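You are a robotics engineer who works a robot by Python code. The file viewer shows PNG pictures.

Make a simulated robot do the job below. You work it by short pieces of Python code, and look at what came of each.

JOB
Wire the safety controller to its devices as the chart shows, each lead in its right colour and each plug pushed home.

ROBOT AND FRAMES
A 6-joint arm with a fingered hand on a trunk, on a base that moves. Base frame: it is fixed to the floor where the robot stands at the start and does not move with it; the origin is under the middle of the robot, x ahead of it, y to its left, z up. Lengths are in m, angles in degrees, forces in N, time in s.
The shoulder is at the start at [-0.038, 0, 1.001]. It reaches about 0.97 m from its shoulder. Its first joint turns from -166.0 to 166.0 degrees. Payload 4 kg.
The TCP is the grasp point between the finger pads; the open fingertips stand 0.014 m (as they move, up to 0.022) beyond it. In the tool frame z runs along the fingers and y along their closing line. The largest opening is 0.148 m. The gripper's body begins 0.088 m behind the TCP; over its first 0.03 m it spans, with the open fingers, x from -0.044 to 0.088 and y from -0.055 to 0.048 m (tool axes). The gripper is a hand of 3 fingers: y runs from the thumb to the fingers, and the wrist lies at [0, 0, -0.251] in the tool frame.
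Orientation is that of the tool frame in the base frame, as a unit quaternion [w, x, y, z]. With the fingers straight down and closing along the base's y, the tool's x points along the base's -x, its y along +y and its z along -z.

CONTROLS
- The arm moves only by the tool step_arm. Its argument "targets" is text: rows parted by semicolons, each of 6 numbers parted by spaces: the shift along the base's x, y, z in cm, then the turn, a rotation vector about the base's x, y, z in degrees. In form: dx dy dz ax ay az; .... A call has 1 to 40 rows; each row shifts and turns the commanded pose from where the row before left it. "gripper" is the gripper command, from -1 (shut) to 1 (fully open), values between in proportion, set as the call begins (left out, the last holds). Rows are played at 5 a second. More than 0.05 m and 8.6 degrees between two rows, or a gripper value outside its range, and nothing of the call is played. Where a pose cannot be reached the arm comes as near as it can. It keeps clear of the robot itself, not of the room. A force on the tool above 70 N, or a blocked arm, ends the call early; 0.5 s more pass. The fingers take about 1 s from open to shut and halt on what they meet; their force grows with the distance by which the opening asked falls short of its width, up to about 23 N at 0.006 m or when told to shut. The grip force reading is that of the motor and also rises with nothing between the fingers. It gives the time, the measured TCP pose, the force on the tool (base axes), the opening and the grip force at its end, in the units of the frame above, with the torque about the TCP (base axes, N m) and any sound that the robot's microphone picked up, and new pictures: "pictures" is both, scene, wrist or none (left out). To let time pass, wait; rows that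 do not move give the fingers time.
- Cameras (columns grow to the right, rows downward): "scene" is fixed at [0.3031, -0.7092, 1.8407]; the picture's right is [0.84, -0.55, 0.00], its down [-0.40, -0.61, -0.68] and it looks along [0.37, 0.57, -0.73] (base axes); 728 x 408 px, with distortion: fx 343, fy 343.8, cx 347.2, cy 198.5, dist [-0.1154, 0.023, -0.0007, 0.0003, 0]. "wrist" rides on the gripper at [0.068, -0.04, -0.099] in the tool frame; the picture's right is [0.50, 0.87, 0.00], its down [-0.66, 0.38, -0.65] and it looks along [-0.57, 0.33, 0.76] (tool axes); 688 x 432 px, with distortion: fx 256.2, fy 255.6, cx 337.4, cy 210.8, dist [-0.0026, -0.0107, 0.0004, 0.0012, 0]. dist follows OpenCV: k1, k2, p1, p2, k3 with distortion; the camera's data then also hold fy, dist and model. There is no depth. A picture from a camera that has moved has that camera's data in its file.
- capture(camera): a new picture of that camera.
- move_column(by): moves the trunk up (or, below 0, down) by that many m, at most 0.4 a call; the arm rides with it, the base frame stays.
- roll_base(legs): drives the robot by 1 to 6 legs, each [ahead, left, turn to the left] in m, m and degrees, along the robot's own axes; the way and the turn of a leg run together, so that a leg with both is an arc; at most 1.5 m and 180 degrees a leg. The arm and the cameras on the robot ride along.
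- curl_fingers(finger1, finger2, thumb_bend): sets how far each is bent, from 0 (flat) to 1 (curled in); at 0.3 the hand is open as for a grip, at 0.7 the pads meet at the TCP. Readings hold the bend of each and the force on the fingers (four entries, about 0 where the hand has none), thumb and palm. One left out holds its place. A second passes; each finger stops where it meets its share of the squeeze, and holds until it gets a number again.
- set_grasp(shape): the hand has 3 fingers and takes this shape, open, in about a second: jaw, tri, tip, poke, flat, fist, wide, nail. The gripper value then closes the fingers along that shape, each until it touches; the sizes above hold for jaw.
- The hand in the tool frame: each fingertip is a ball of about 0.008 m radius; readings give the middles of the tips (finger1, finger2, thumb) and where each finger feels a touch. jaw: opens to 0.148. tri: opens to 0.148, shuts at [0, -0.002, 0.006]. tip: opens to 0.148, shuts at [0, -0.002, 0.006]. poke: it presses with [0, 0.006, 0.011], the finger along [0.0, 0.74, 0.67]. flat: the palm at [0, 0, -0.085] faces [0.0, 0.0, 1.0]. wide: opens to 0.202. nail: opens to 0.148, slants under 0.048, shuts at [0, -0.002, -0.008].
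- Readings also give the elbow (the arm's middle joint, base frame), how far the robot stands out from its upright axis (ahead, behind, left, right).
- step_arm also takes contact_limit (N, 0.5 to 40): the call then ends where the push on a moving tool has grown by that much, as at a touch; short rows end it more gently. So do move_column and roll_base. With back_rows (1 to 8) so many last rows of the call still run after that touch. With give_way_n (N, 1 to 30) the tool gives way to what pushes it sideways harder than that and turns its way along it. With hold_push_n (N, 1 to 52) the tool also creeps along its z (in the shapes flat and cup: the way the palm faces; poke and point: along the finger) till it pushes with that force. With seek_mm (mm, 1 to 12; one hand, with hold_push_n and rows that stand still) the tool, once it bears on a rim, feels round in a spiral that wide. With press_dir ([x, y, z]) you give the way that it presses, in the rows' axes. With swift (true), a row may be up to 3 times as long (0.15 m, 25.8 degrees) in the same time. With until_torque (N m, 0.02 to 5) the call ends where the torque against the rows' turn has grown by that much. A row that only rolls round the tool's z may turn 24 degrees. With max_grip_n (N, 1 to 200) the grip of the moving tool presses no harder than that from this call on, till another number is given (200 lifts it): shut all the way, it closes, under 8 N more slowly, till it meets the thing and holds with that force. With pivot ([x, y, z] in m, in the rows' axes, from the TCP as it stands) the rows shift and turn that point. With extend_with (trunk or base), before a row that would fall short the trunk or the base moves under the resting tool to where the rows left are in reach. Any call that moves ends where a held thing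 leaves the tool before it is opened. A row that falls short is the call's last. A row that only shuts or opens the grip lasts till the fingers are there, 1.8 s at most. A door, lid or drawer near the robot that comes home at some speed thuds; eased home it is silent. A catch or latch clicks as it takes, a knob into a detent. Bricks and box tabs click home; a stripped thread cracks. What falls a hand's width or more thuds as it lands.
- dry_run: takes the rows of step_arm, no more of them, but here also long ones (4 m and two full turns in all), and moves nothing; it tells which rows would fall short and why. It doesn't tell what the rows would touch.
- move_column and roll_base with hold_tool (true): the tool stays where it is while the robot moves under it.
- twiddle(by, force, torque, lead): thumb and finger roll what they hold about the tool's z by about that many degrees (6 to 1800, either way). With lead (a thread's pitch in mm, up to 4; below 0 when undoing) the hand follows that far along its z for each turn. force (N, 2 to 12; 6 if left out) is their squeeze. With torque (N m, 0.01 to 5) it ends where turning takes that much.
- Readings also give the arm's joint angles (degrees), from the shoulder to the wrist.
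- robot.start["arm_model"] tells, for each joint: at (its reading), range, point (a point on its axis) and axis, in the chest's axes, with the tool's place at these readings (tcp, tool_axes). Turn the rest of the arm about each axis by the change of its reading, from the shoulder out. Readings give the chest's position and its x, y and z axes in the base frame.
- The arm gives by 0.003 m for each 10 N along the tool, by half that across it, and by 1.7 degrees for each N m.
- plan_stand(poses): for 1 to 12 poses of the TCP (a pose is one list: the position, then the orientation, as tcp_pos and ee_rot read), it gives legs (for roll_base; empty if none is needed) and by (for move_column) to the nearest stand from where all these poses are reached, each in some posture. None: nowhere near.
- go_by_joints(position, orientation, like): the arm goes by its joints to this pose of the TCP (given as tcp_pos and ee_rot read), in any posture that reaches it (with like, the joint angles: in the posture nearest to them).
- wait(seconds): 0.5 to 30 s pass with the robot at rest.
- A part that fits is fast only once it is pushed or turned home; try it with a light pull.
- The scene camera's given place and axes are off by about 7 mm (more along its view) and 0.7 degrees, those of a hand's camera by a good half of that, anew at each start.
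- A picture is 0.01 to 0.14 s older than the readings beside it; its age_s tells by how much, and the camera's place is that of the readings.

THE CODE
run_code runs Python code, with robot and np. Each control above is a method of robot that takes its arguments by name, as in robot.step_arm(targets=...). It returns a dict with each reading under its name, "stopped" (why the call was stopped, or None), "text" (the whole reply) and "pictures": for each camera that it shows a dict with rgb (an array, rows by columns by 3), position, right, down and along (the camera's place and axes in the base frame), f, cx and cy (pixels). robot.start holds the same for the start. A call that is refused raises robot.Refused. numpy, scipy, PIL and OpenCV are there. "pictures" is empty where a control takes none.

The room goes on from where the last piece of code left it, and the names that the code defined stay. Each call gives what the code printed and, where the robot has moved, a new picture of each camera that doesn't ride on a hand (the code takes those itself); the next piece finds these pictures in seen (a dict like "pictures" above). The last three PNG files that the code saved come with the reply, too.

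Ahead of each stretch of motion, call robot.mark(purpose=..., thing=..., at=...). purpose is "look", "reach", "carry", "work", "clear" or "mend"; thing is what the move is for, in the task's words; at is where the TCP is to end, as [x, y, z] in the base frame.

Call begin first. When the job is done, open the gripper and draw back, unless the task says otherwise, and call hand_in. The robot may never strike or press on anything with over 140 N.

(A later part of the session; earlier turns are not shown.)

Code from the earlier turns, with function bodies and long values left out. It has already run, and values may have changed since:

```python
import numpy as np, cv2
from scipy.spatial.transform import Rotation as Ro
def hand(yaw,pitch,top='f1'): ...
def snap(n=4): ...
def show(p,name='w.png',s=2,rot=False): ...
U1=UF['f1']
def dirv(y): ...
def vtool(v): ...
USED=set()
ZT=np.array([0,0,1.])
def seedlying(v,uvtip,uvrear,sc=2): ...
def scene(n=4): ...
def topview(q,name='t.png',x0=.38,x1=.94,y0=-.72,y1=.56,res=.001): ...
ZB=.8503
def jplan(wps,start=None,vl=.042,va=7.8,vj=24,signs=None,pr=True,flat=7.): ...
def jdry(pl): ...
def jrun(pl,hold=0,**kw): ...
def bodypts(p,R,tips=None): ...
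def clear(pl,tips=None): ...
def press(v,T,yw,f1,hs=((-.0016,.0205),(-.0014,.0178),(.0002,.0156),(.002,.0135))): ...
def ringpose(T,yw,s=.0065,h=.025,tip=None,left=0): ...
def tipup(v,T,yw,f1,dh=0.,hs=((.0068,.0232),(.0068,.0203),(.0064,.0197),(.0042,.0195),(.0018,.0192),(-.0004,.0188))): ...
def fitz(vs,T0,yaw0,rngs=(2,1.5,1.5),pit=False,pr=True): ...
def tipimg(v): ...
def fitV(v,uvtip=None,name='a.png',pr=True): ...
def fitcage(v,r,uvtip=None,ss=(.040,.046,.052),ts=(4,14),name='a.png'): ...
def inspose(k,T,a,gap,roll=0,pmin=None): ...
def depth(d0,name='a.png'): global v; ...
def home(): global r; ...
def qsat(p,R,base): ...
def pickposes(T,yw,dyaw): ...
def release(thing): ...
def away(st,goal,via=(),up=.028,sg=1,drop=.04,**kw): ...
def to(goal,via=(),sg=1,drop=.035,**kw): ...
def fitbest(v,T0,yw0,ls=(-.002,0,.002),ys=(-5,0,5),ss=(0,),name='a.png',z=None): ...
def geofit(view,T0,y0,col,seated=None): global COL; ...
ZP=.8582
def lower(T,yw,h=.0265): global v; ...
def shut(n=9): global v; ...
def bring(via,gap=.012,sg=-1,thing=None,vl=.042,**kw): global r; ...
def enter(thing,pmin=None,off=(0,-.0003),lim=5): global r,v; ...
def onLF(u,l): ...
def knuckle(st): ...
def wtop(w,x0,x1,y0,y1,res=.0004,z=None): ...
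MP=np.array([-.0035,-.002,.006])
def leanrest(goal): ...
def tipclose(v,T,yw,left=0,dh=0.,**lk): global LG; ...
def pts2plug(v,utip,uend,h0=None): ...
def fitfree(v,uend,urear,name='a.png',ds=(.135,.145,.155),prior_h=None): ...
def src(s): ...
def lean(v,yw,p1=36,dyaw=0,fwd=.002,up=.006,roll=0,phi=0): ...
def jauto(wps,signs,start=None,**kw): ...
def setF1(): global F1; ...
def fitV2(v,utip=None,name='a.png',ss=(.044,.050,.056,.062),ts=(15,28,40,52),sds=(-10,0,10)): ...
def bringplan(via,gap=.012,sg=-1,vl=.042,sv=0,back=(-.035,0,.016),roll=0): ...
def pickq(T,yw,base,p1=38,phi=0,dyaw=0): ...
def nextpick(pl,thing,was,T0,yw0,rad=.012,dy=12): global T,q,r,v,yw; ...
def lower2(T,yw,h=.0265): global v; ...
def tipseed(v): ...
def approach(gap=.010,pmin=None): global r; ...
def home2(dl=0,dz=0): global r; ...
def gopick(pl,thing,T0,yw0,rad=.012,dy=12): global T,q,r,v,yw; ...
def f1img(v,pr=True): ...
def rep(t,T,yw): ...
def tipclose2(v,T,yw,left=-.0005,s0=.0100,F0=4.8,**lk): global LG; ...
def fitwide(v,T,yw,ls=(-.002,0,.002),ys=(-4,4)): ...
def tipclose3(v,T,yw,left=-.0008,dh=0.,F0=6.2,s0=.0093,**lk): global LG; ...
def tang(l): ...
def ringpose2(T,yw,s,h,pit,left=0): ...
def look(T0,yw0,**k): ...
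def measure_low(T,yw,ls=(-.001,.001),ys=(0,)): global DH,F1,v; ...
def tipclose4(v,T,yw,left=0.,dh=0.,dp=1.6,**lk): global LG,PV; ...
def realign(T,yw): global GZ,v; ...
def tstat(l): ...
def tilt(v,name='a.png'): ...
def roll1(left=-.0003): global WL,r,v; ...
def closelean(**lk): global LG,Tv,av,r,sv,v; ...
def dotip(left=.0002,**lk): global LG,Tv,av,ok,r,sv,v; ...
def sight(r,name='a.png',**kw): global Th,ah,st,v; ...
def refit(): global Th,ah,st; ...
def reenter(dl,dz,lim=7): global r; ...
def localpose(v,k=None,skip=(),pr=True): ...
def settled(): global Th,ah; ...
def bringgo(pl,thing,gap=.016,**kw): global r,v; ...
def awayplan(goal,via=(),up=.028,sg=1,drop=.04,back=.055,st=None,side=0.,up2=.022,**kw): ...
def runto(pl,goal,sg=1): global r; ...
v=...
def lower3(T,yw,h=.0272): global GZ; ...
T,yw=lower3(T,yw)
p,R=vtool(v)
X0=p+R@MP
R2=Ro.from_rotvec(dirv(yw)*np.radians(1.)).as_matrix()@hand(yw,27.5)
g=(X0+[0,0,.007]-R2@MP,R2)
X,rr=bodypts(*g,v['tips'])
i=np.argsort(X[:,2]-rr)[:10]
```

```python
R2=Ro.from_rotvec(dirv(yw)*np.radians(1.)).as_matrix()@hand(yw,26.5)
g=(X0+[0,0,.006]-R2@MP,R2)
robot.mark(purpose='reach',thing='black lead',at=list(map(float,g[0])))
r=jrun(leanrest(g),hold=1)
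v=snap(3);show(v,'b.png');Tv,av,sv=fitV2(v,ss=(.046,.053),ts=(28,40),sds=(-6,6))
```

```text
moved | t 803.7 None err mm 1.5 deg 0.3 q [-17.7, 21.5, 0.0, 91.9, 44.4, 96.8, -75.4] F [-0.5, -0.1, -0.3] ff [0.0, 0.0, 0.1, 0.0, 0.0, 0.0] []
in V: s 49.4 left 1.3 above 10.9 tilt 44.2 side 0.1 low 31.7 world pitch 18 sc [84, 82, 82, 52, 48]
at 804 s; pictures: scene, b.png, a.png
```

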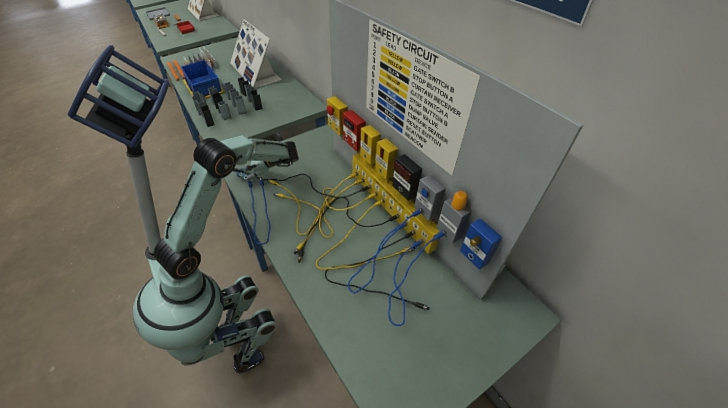

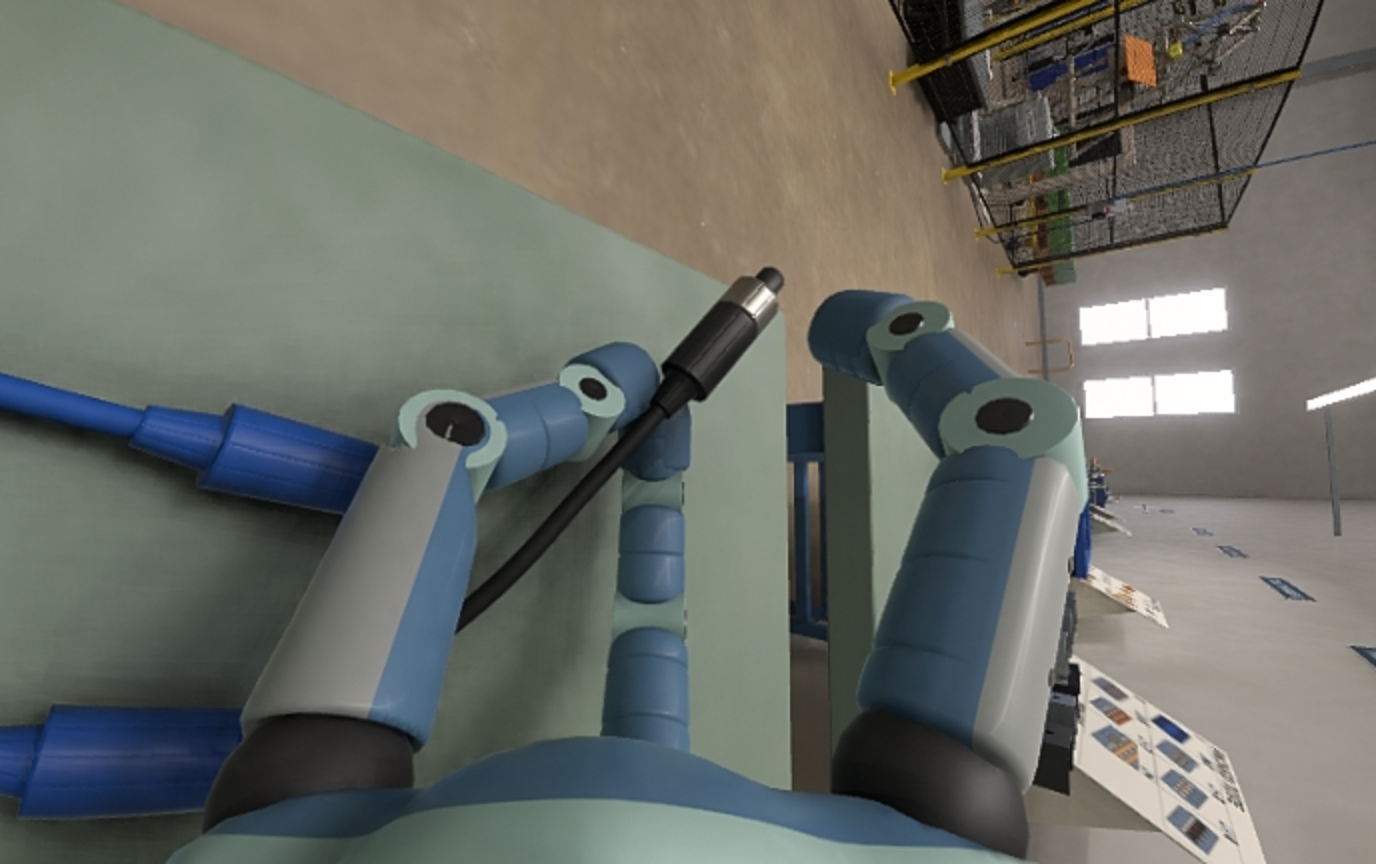

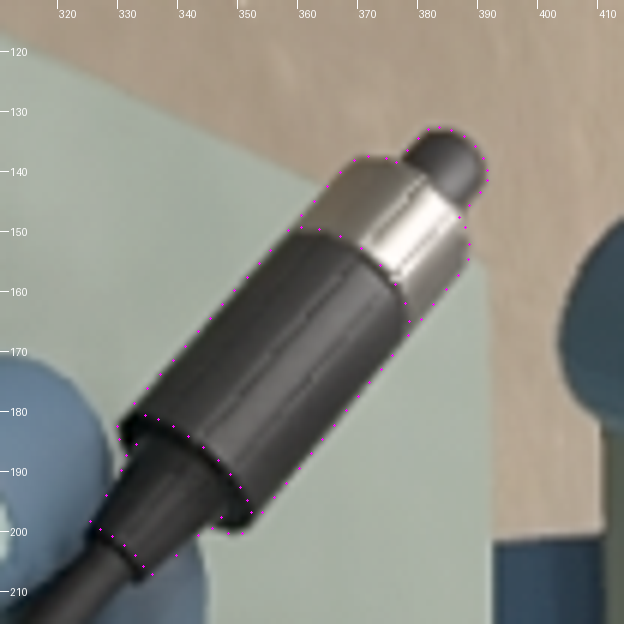

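```python
r=shut(12);Th,ah=fitcage(v,r)
```

```text
806.4 [4.6, 0.1, 0.0, 0.0, 0.0, 0.1] [[0.0158, 0.0079, 0.0048], [-0.0031, 0.0034, 0.0058], [0.0002, -0.0024, 0.007]] [0.4, 0.5, -0.8] 9.8
cage: tip [0.0105 0.0055 0.0543] tilt 5.0 side 1.7 s 47.8 off l 0.8 h 0.0 sc [(50, 48), (50, 48), (49, 48), (49, 47), (49, 48)]
at 807 s; pictures: scene, b.png, a.png
```

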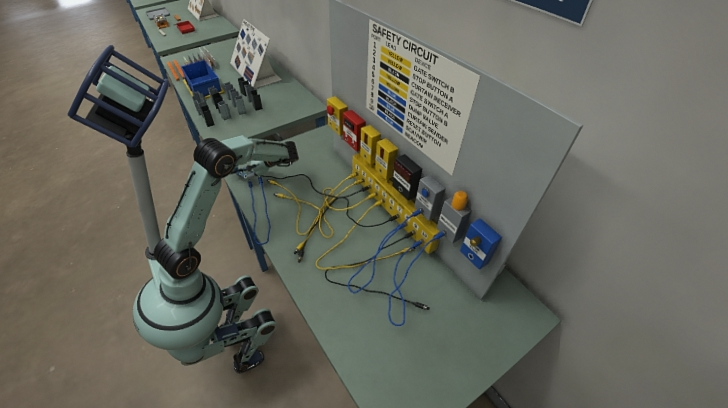

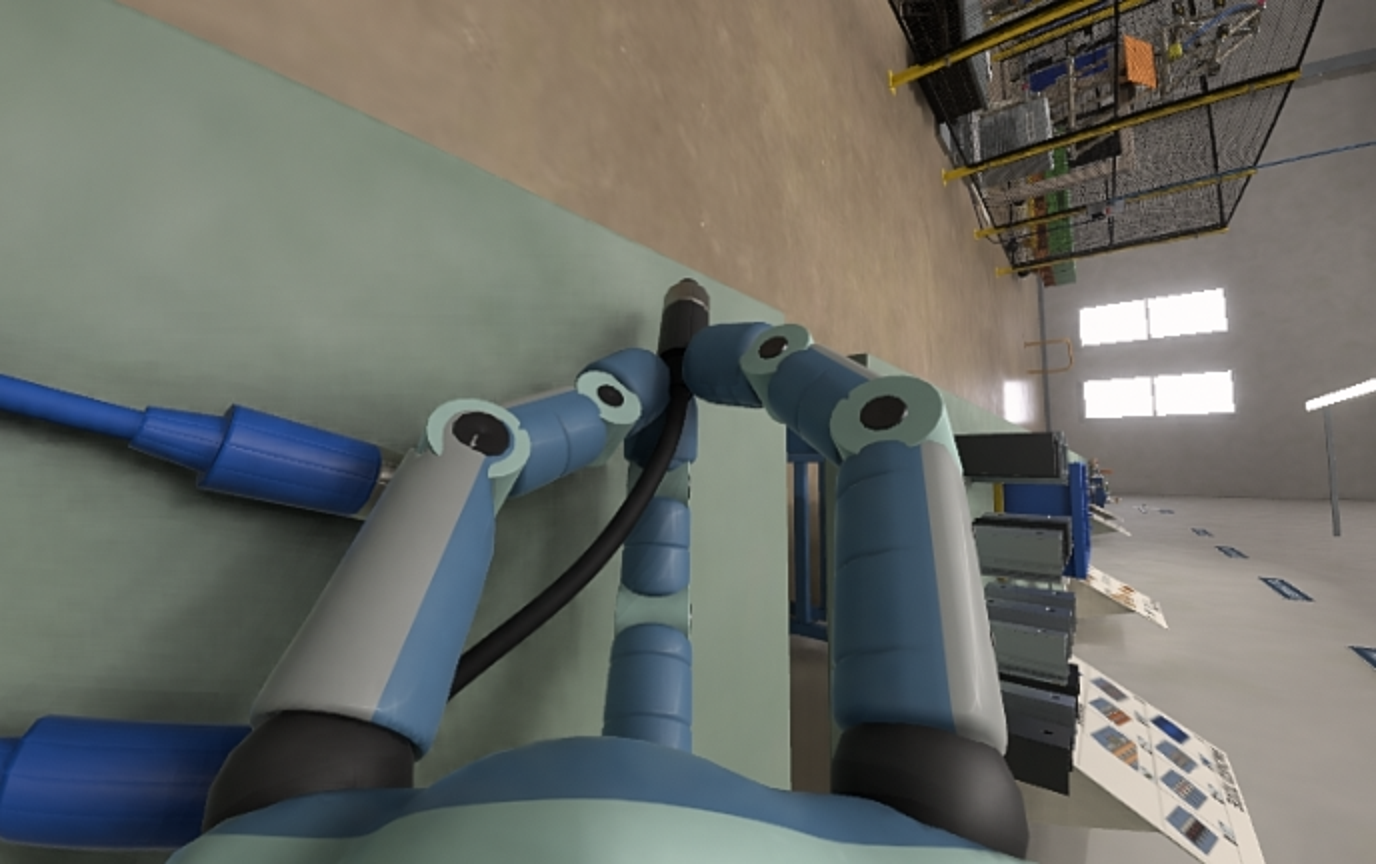

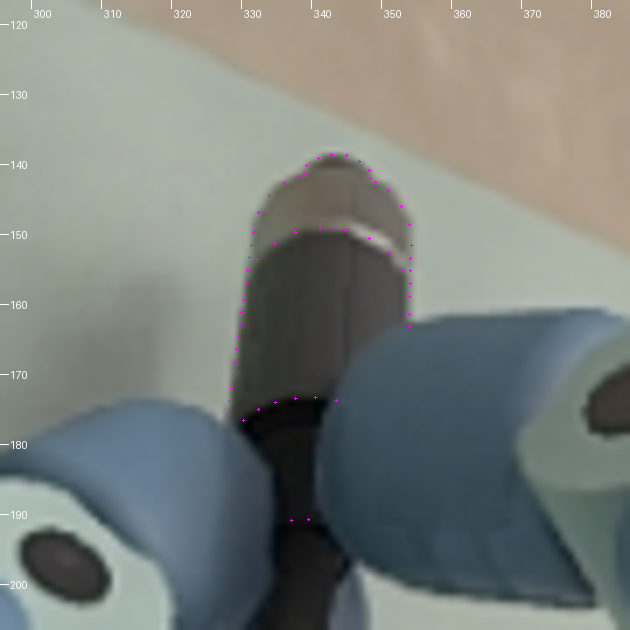

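```python
k='receiver';p,R=vtool(v)
pl=bringplan([list(p+[0.005,-.005,.045]),[0.57,0.36,1.02],[0.68,0.16,1.08]],gap=.016,vl=.045,back=(-.035,0,.025))
print([np.round(x[0],3).tolist() for x in pl[0]])
```

```text
rows 28 q end [ 25.   3. 112. -35. -40.  93.] J4 [43, 41, 38, 35, 33, 30, 28, 25, 22, 20, 17, 14, 11, 8, 5, 2, -2, -5, -9, -13, -14, -14, -16, -21, -27, -32, -35, -35] J5 [95, 91, 87, 83, 80, 76, 72, 68, 64, 60, 56, 51, 47, 43, 38, 33, 28, 23, 17, 11, 5, -3, -11, -19, -27, -35, -41, -40] J6 range -73.0 93.0 pitch [29, 36, 42, 47, 51, 55, 58, 60, 60, 59, 58, 56, 53, 50, 47, 43, 40, 35, 31, 27, 23, 20, 16, 12, 9, 6, 4, 4]
max x [0.738, 0.722, 0.703, 0.685, 0.666, 0.647, 0.627, 0.62, 0.622, 0.624, 0.627, 0.63, 0.632, 0.635, 0.638, 0.648, 0.661, 0.674, 0.687, 0.701, 0.716, 0.732, 0.748, 0.765, 0.783, 0.803, 0.828, 0.846] 
lowest mm [22, 42, 58, 72, 85, 97, 111, 125, 139, 150, 157, 163, 168, 174, 179, 181, 183, 186, 189, 190, 187, 182, 177, 172, 168, 160, 145, 142]
[[0.519, 0.438, 0.89], [0.521, 0.436, 0.908], [0.524, 0.431, 0.924], [0.529, 0.424, 0.939], [0.536, 0.414, 0.952], [0.542, 0.403, 0.965], [0.549, 0.392, 0.979], [0.556, 0.382, 0.993], [0.563, 0.37, 1.007], [0.571, 0.357, 1.018], [0.58, 0.342, 1.026], [0.59, 0.324, 1.031], [0.599, 0.307, 1.036], [0.609, 0.288, 1.042], [0.62, 0.269, 1.047], [0.631, 0.25, 1.053], [0.642, 0.23, 1.059], [0.653, 0.208, 1.066], [0.666, 0.186, 1.072], [0.679, 0.161, 1.077], [0.694, 0.132, 1.076], [0.71, 0.101, 1.073], [0.727, 0.068, 1.069], [0.745, 0.033, 1.065], [0.764, 0.0, 1.059], [0.785, -0.019, 1.049], [0.81, -0.024, 1.036], [0.828, -0.024, 1.033]]
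at 807 s; pictures: scene
```

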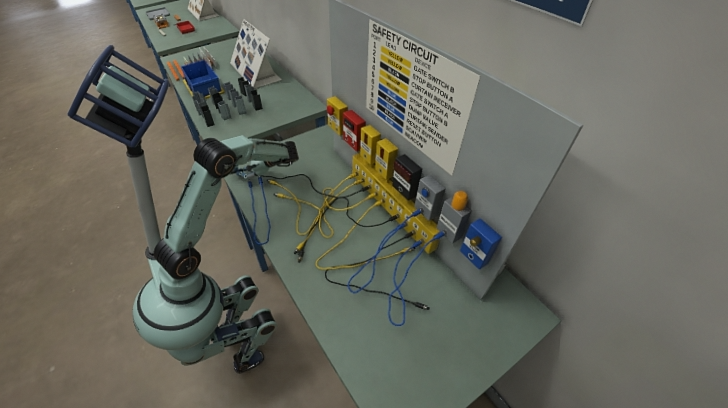

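```python
e=bringgo(pl,'black lead to curtain receiver')
```

```text
moved | t 813.0 None err mm 0.4 deg 0.4 q [24.6, 3.1, 0.0, 111.7, -35.1, -40.2, 92.2] F [0.4, 0.4, -0.2] ff [4.7, 0.1, 0.1, 0.0, 0.0, 0.0] []
tip tool [0.0096 0.0005 0.0558] uv [336.4 140.4] tilt 0.1 side 6.9 s 0.0492 pinch-axis l 1.5 h -0.1 sc 43.2 54 bias [-0.13]
holes ['receiver'] shift [-0.2 -0.3 -0.2] [ 0.  0. -0.] maxres 0.3
ring shift mm [0.08 0.16 0.01] pts [42, 36] score 229
nose rel. hole: in -14.4 left 3.2 up -3.1 mm; axis left 5.3 up -4.5 deg
at 814 s; pictures: scene, b.png, a.png
```

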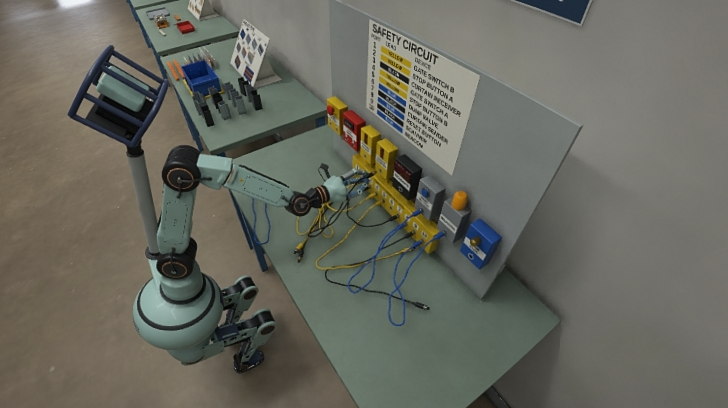

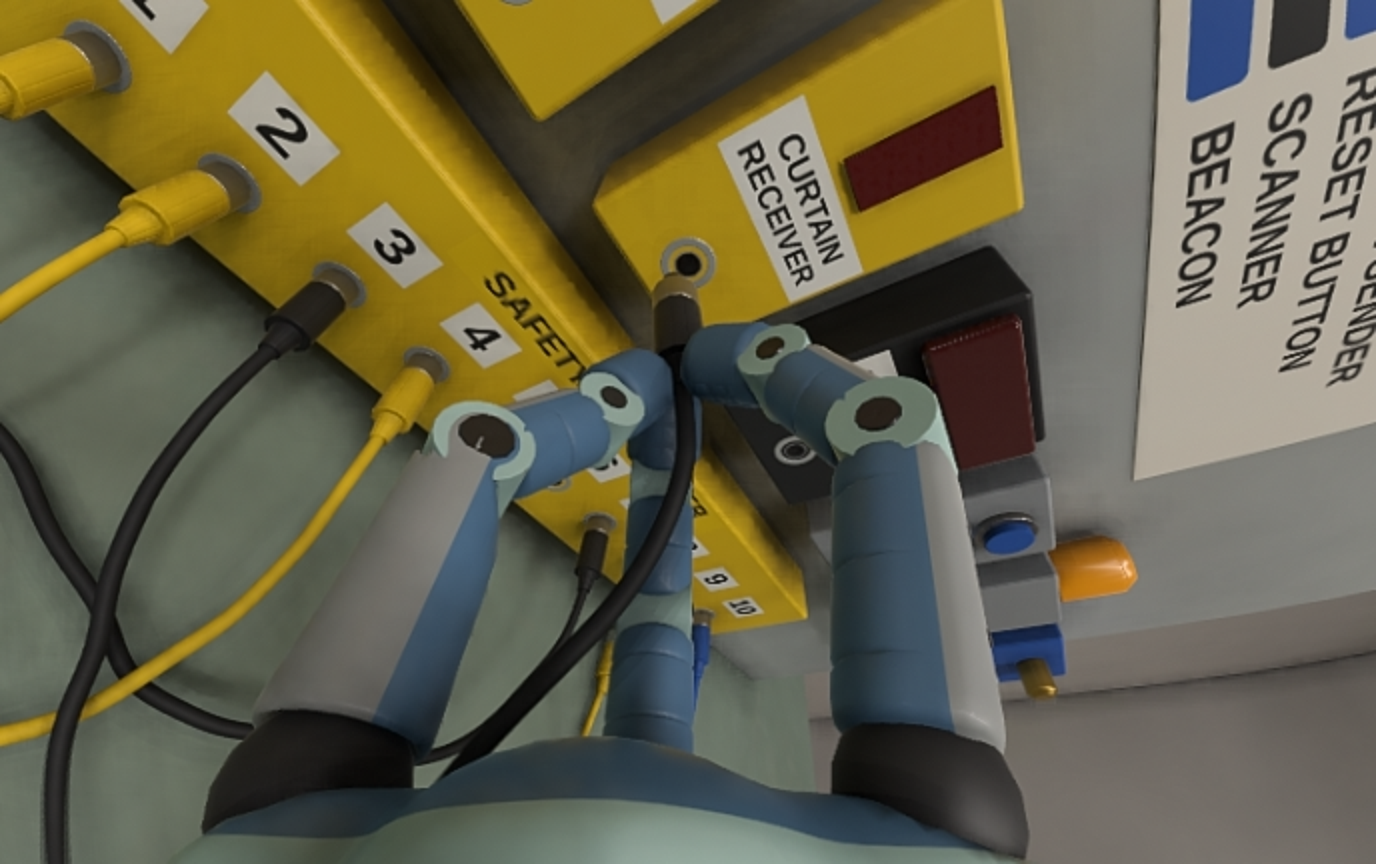

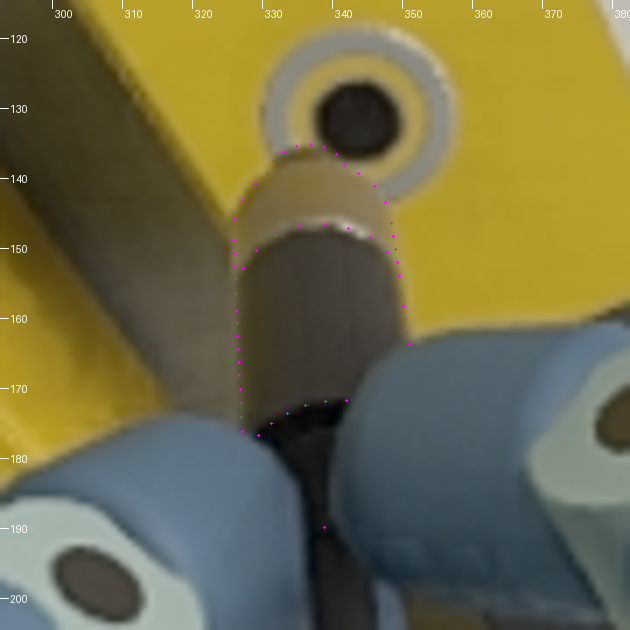

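```python
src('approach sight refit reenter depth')
robot.mark(purpose='work',thing='black lead into curtain receiver',at=list(map(float,inspose(k,Th,ah,-.008)[0])))
e=approach(.008,None)
```

```text
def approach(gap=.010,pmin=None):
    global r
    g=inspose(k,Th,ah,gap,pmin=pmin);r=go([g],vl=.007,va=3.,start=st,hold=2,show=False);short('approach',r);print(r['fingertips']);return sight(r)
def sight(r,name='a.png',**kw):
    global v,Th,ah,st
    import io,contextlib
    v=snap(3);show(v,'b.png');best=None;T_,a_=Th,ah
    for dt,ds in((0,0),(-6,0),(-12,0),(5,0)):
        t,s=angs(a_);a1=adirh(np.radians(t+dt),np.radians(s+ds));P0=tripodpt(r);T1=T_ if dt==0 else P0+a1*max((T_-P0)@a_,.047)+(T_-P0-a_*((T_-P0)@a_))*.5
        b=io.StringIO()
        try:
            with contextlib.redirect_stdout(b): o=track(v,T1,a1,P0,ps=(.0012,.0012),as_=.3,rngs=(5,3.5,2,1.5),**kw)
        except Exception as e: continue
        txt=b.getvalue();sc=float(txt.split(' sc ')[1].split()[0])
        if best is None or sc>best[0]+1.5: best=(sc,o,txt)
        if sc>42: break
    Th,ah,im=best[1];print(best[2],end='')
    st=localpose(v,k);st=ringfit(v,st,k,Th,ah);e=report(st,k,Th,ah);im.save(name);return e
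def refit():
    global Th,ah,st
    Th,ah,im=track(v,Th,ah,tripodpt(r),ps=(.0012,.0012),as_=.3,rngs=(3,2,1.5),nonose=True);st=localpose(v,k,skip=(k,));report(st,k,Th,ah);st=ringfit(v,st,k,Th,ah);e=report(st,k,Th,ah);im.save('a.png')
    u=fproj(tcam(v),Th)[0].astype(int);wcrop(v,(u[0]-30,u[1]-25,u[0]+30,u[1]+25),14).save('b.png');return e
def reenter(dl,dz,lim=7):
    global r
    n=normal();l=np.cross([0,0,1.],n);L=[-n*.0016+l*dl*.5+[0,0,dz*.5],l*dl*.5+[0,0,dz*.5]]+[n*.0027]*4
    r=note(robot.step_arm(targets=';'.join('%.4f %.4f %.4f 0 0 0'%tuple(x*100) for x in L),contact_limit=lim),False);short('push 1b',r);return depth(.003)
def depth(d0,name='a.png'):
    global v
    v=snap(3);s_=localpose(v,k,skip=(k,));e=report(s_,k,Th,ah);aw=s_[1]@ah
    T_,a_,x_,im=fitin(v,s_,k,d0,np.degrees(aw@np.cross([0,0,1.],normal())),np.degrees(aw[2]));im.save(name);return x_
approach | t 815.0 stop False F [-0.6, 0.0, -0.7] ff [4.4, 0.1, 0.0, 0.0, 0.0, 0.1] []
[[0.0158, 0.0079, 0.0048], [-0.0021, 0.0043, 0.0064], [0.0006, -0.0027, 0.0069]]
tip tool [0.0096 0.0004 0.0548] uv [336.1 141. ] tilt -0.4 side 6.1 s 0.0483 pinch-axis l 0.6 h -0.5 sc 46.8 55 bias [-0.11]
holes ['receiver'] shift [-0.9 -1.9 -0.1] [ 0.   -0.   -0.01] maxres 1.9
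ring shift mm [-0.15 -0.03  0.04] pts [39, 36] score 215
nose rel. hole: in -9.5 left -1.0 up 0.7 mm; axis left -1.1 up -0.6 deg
at 815 s; pictures: scene, b.png, a.png
```

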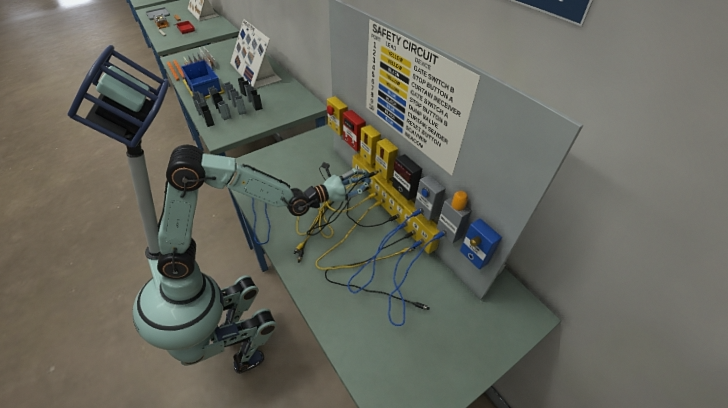

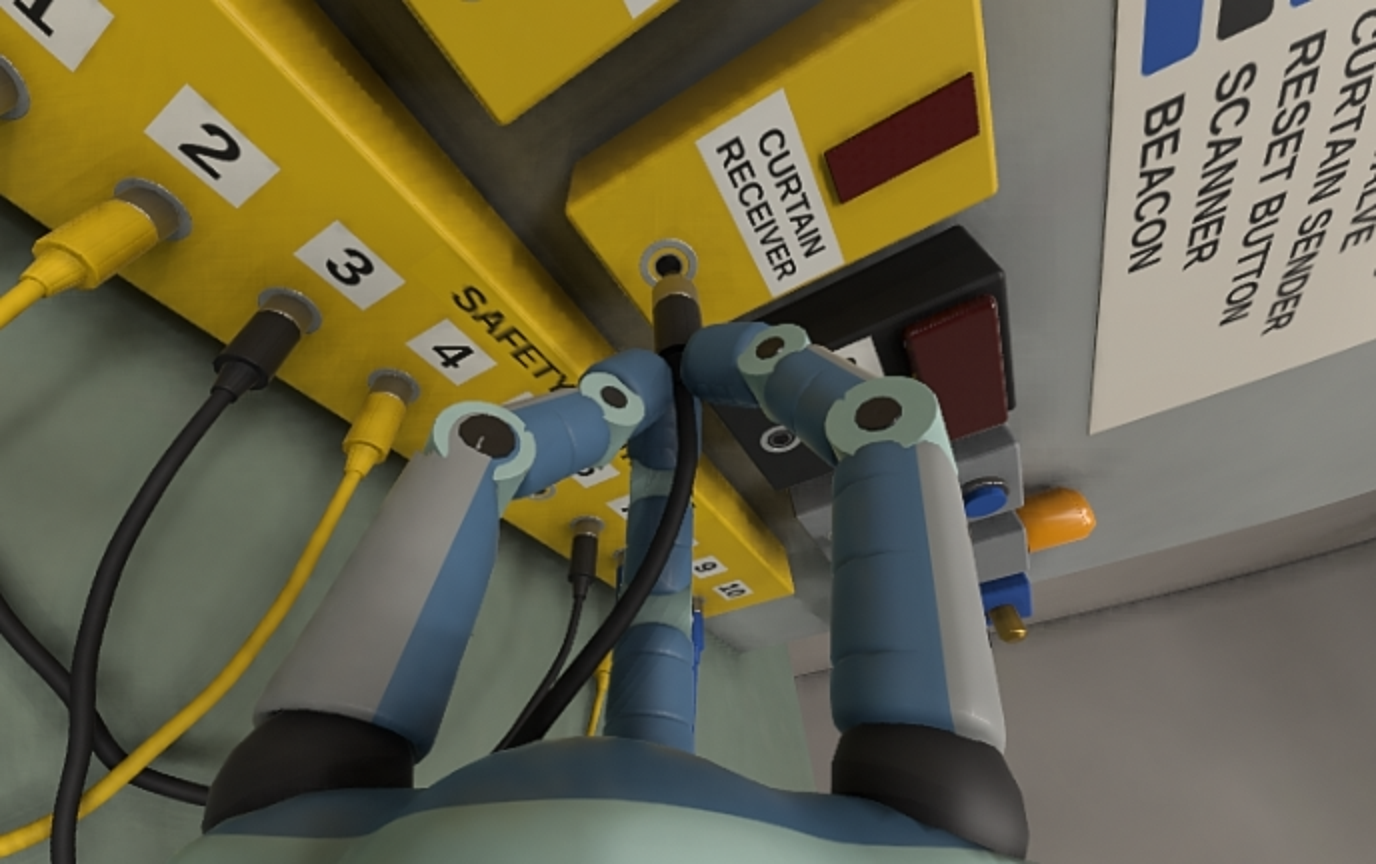

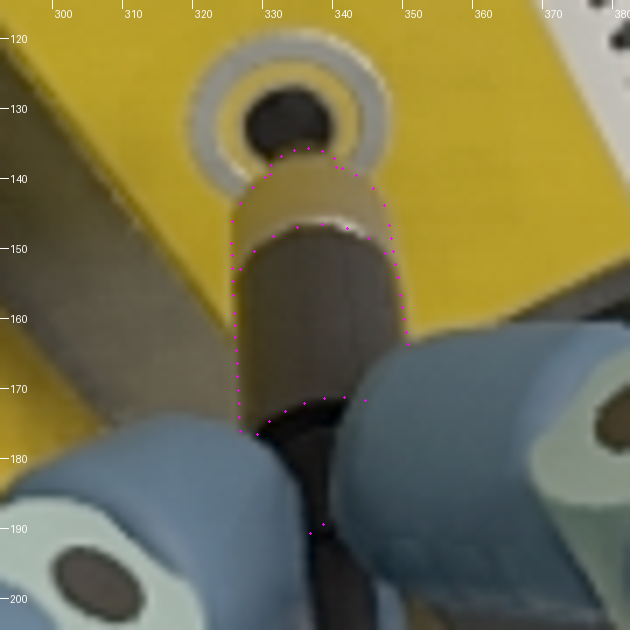

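```python
x_=enter('black lead into curtain receiver',None,off=(0,-.0002),lim=6)
```

```text
push 1 | t 817.0 stop True F [-0.1, 0.1, -1.6] ff [6.2, 0.1, 0.0, 0.0, 0.0, 0.0] []
holes ['6'] shift [-0.   0.4 -0.4] [0.01 0.   0.  ] maxres 0.4
nose rel. hole: in 3.7 left 0.6 up -1.1 mm; axis left 0.1 up -0.2 deg
in socket: depth 2.9 left -0.0 up -0.7 mm, axis left -1.4 up -0.0, sc 32.3 n 44
   f1 s 50.5 left 1.0 up 8.1  to face 47.6
   f2 s 48.8 left -4.6 up -8.4  to face 46.0
   th s 47.9 left 1.9 up -9.6  to face 45.0
at 818 s; pictures: scene, a.png
```

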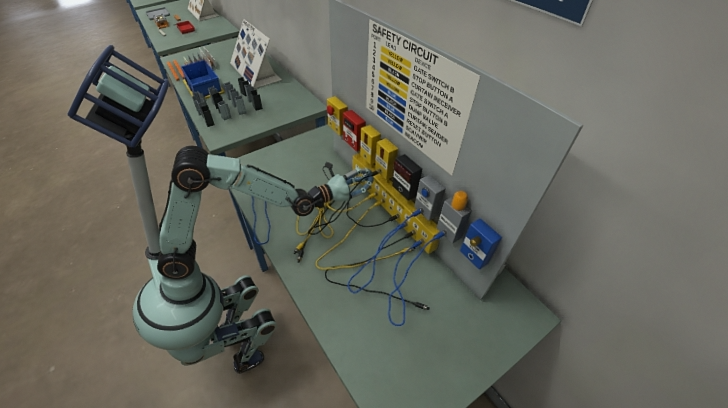

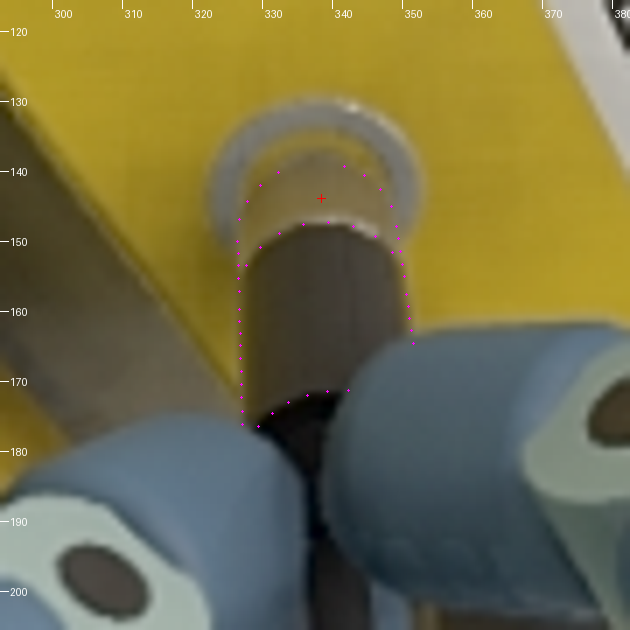

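```python
ok=home2(0,0)
```

```text
push 2 | t 821.3 stop True F [-4.2, -0.4, -0.9] ff [8.2, 0.0, 0.0, 0.0, 0.1, 0.0] ['heard: snap']
pull -4.7 mm [4.8, -1.1, -0.2] [4.3, 0.0, 0.0, 0.0, 0.0, 0.0]
holes ['6'] shift [-1.  -0.2 -0.6] [ 0.    0.02 -0.01] maxres 1.0
nose rel. hole: in 8.1 left 1.6 up -0.5 mm; axis left 0.2 up -0.2 deg
in socket: depth 10.4 left -0.2 up -0.3 mm, axis left -0.5 up 1.1, sc 36.7 n 43
   f1 s 53.4 left 2.9 up 9.1  to face 43.2
   f2 s 51.0 left -4.4 up -7.4  to face 40.5
   th s 51.1 left 3.8 up -8.5  to face 40.5
HOLDS
at 822 s; pictures: scene, a.png
```

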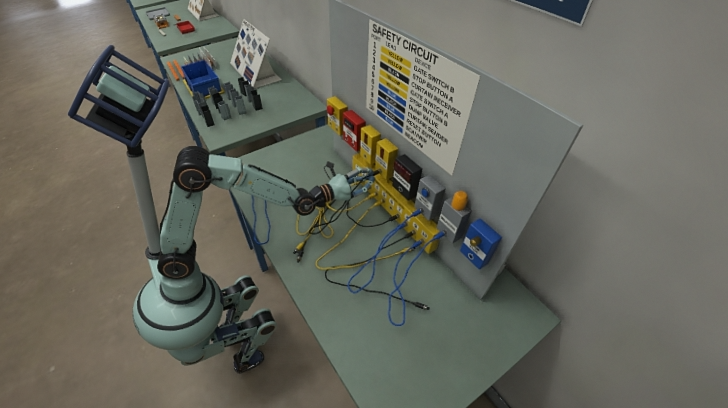

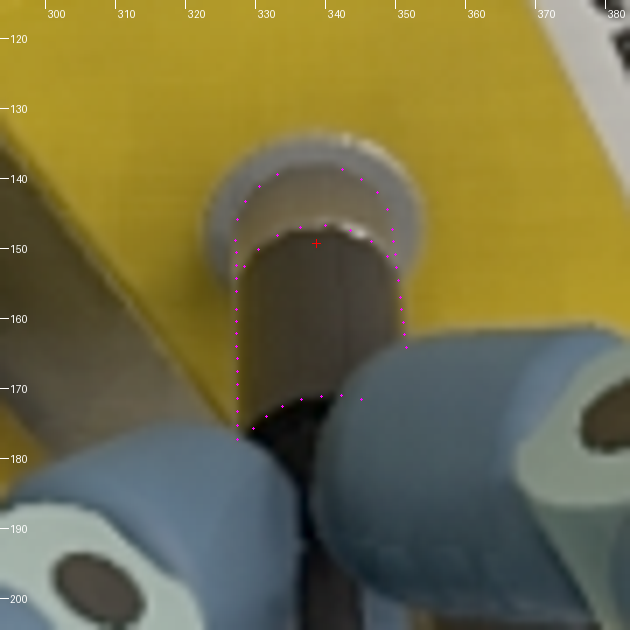

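```python
r=release('black lead in curtain receiver');q=scene();topview(q,'t.png');v=snap(3);show(v,'b.png');print(sorted(USED))
```

```text
opened [0.52, 0.65, 0.65] [0.1, -0.2, -0.8] [0.0, 0.0, 0.1, 0.1, 0.0, 0.0]
['1', '10', '2', '3', '4', '5', '7', '8', '9', 'beacon', 'receiver', 'reset']
at 826 s; pictures: scene, t.png, b.png
```

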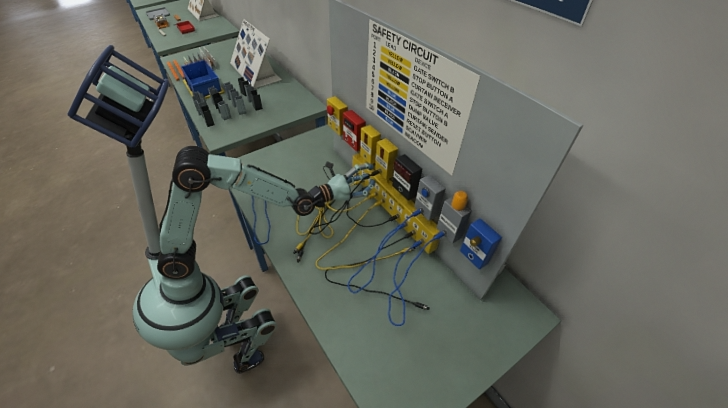

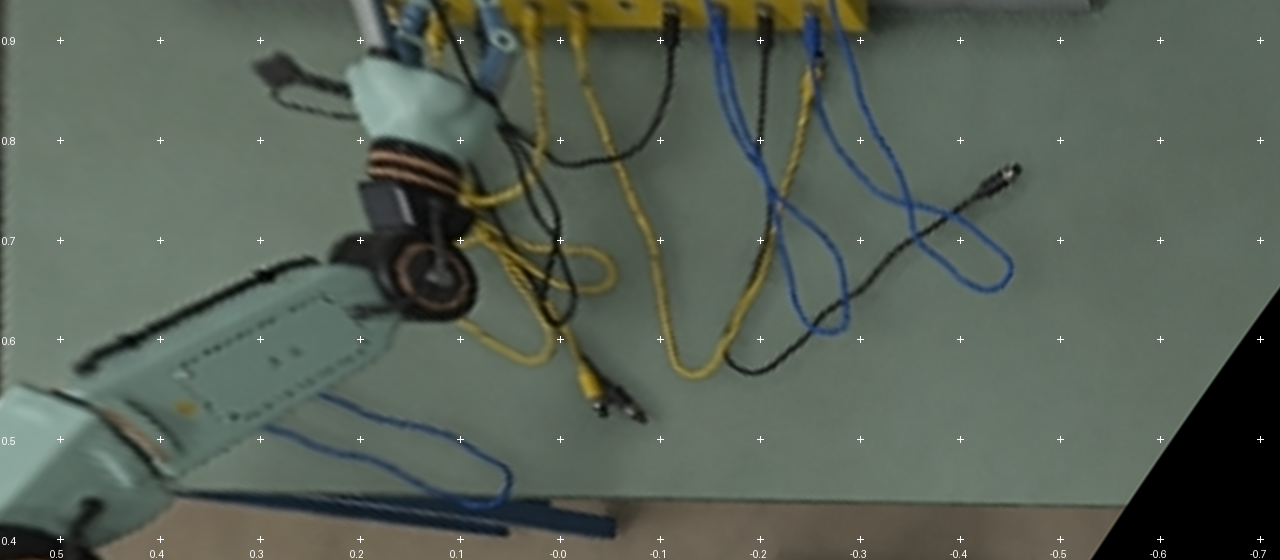

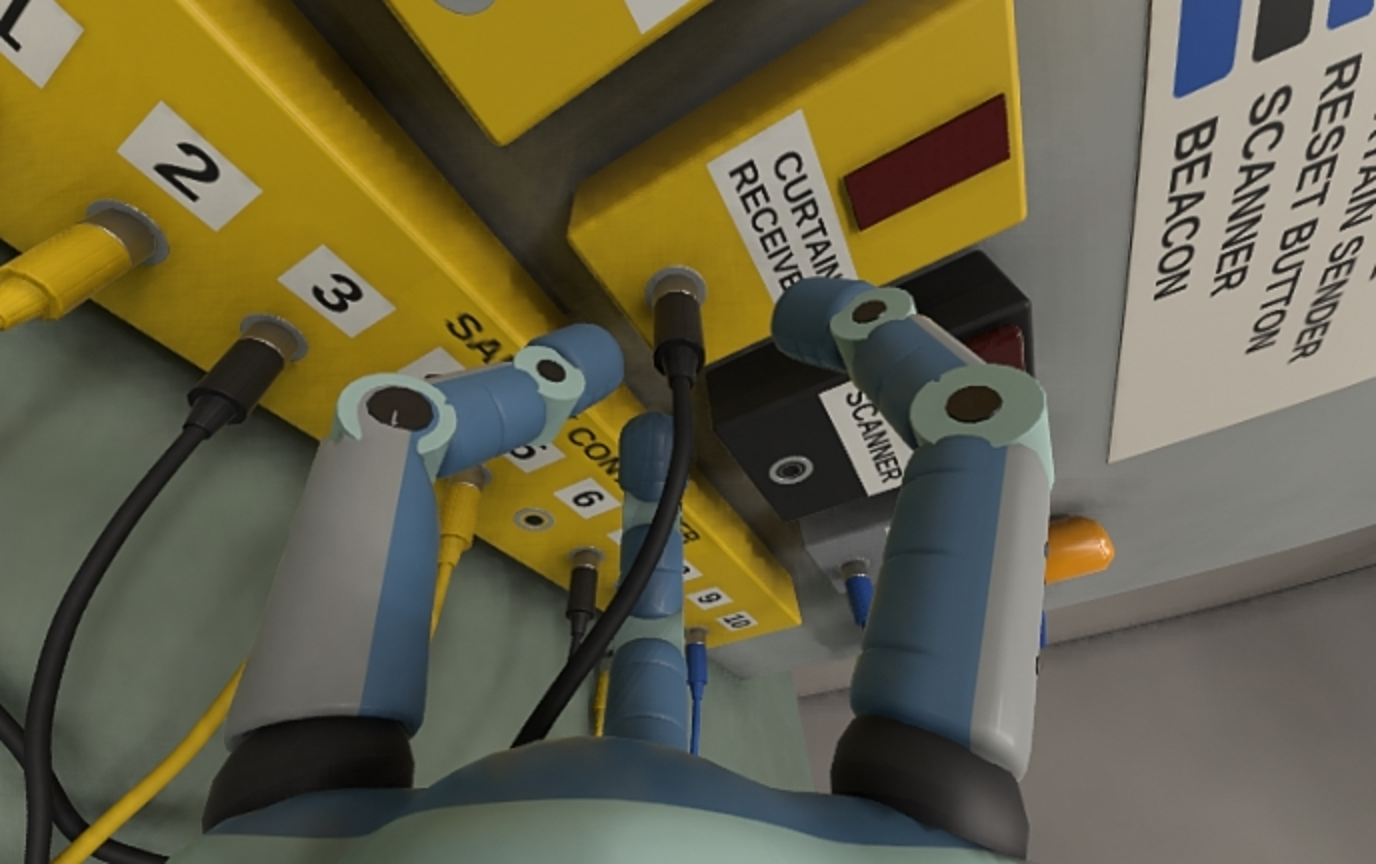

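```python
COL='yellow';T0=np.array([.592,.255,ZP]);yw0=125
print(pickq(T0,yw0,(0.195,0.149),35,0))
goal=ringpose(T0,yw0,s=.009,h=.045)
pl=awayplan(goal,via=[[0.70,0.12,1.085]],drop=.05,back=.06,up=.03,up2=.025,side=.01)
```

```text
([[-6, 2, 100, 5, 67, -61]], [[11, 24, 83, 38, 103, -83], [11, 24, 83, -142, -103, 97]])
rows 23 q end [ -6.   1.  97.   5.  72. -61.] J4 [-21, -20, -18, -16, -14, -13, -13, -13, -13, -13, -11, -10, -8, -7, -5, -4, -3, -1, 0, 1, 3, 4, 5] J5 [-41, -35, -29, -23, -17, -10, -4, 2, 8, 14, 19, 24, 29, 34, 39, 43, 48, 52, 56, 61, 65, 70, 72] J6 range -61.0 81.0 pitch [0, 1, 4, 7, 11, 14, 18, 21, 25, 29, 33, 38, 43, 47, 52, 57, 62, 67, 72, 77, 82, 84, 82]
max x [0.865, 0.848, 0.83, 0.814, 0.801, 0.788, 0.775, 0.761, 0.747, 0.734, 0.722, 0.711, 0.7, 0.692, 0.686, 0.682, 0.681, 0.681, 0.68, 0.681, 0.685, 0.69, 0.692] 
lowest mm [147, 170, 181, 185, 186, 186, 187, 189, 191, 191, 185, 175, 162, 148, 135, 122, 109, 97, 85, 71, 54, 37, 28]
[[0.847, -0.022, 1.049], [0.829, -0.019, 1.066], [0.808, -0.014, 1.077], [0.789, -0.003, 1.083], [0.773, 0.016, 1.085], [0.758, 0.037, 1.085], [0.744, 0.058, 1.085], [0.729, 0.078, 1.085], [0.715, 0.098, 1.085], [0.703, 0.116, 1.081], [0.692, 0.129, 1.071], [0.683, 0.14, 1.055], [0.675, 0.15, 1.04], [0.667, 0.159, 1.025], [0.658, 0.169, 1.011], [0.651, 0.178, 0.997], [0.643, 0.188, 0.983], [0.635, 0.197, 0.97], [0.628, 0.205, 0.956], [0.623, 0.21, 0.941], [0.622, 0.212, 0.924], [0.622, 0.212, 0.905], [0.622, 0.212, 0.896]]
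at 827 s; pictures: scene
```

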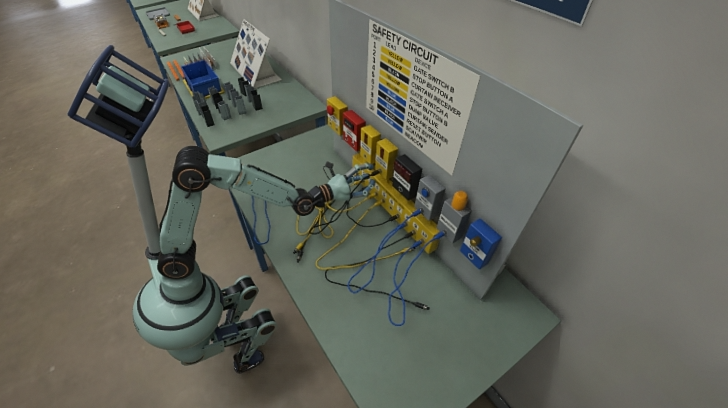

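```python
robot.mark(purpose='reach',thing='yellow lead of port 1',at=list(map(float,goal[0])))
r=runto(pl,goal);setF1();v=snap(3);show(v,'b.png');q=scene();topview(q,'t.png')
```

```text
moved | t 832.5 None err mm 1.9 deg 0.3 q [-5.7, 0.8, 0.0, 97.0, 4.9, 72.0, -61.0] F [-0.2, 0.1, 0.8] ff [0.0, 0.0, 0.1, 0.1, 0.1, 0.0] []
at 833 s; pictures: scene, b.png, t.png
```

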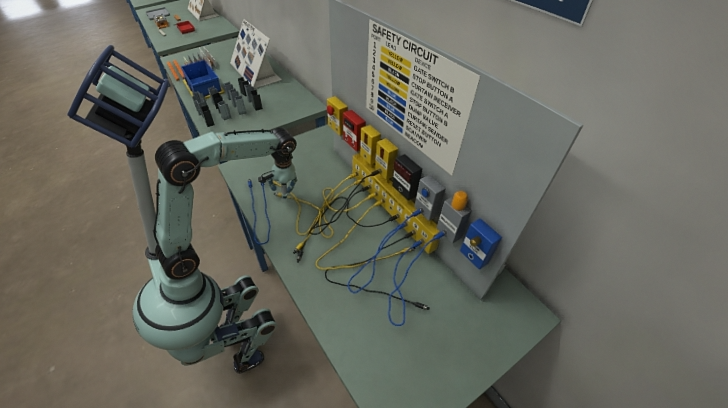

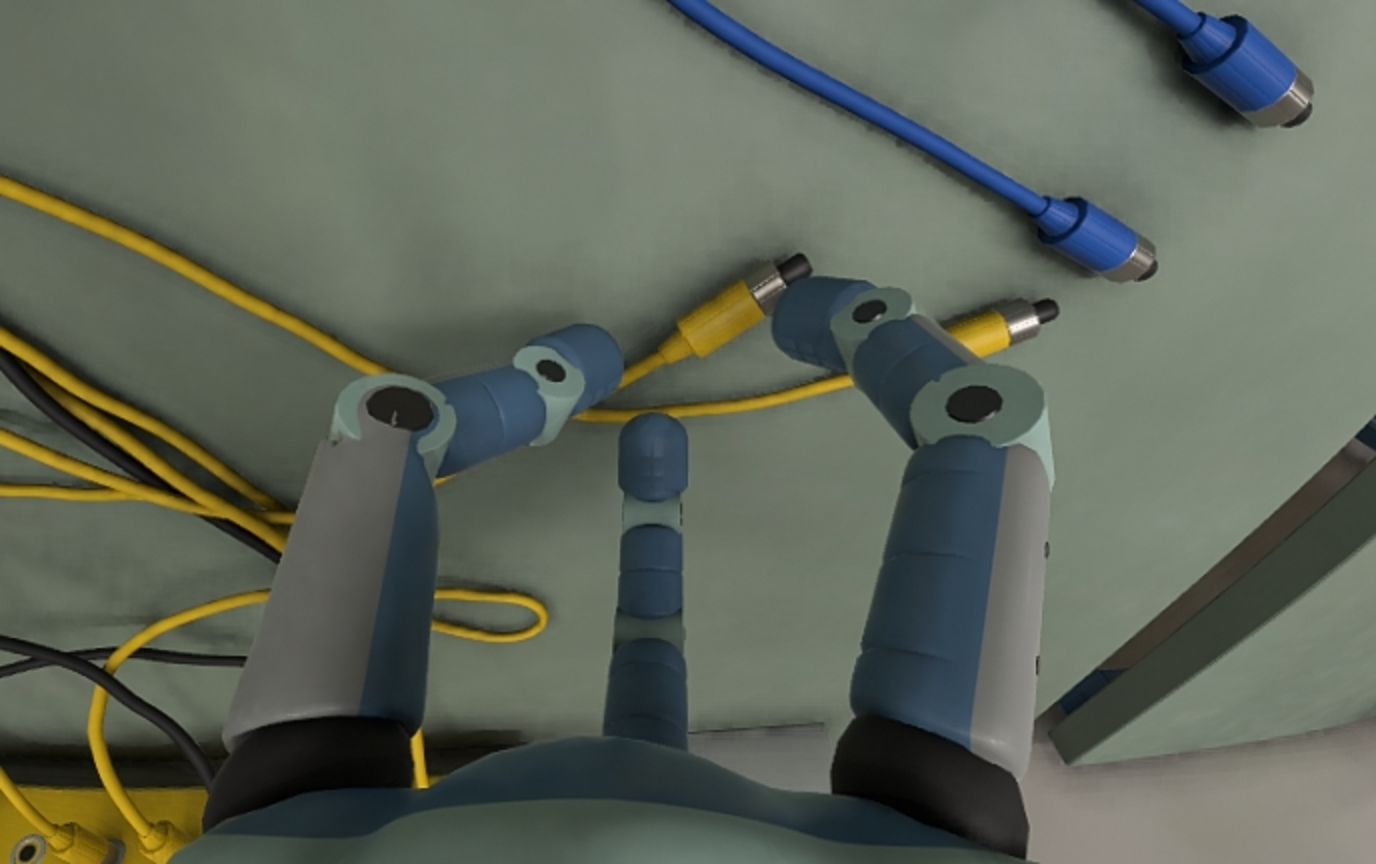

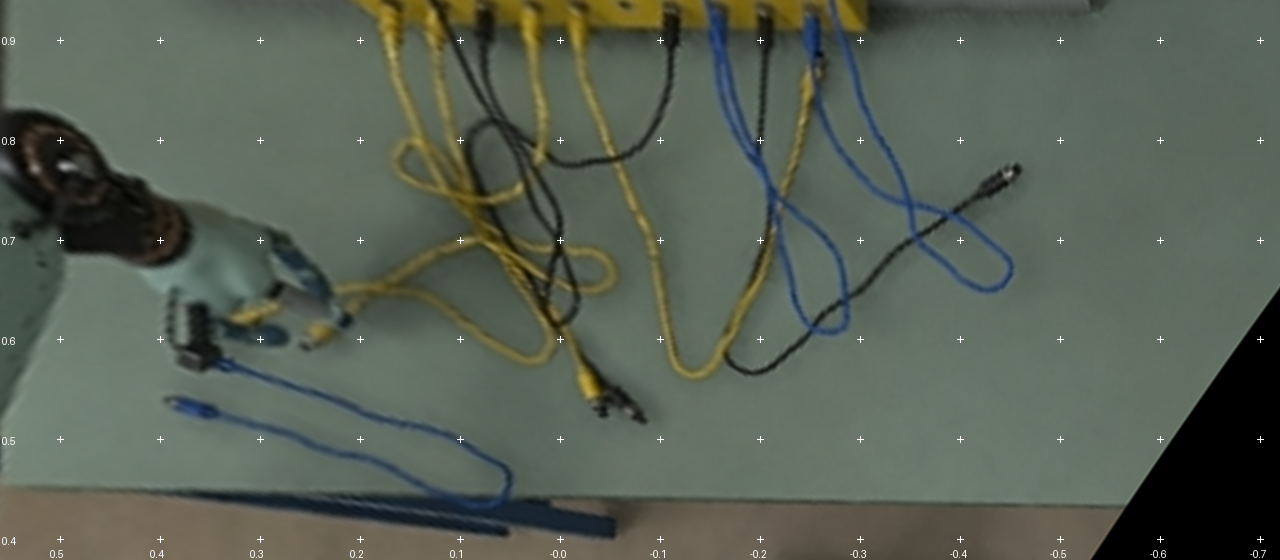

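```python
T,yw=seedlying(v,(810,263),(662,356));print(T,yw);T,yw=fitwide(v,T,yw)
T,yw=lower3(T,yw)
```

```text
[0.59436586 0.26051145 0.8582    ] 128.48058140073195
plug tip [0.5943 0.2594] yaw 130.0 63 56 sc [53, 53, 53, 53, 53, 53]
plug tip [0.5944 0.2594] yaw 129.7 63 59 sc [54, 53, 53, 53, 39]
plug tip [0.5947 0.2598] yaw 129.5 58 55 sc [47, 47, 47, 45, 39, 38]
plug tip [0.5947 0.2598] yaw 129.5 58 55 sc [47, 47, 47, 46, 32]
f1 s 10.2 left 0.1 up 21.0
f2 s 61.4 left -14.8 up 13.9
th s 60.7 left 15.0 up 14.4
tip [0.5936 0.2589 0.8605] yaw 129.7 pitch -0.0 59 56 bias [-0.33]
f1 from picture r 44.4 left 1.2 (reading 43.0 0.3) score 4.8
z offset 0.9 fitz 2.3 -> dh 0.6 F1 43.0
at 834 s; pictures: scene, a.png, b.png
```

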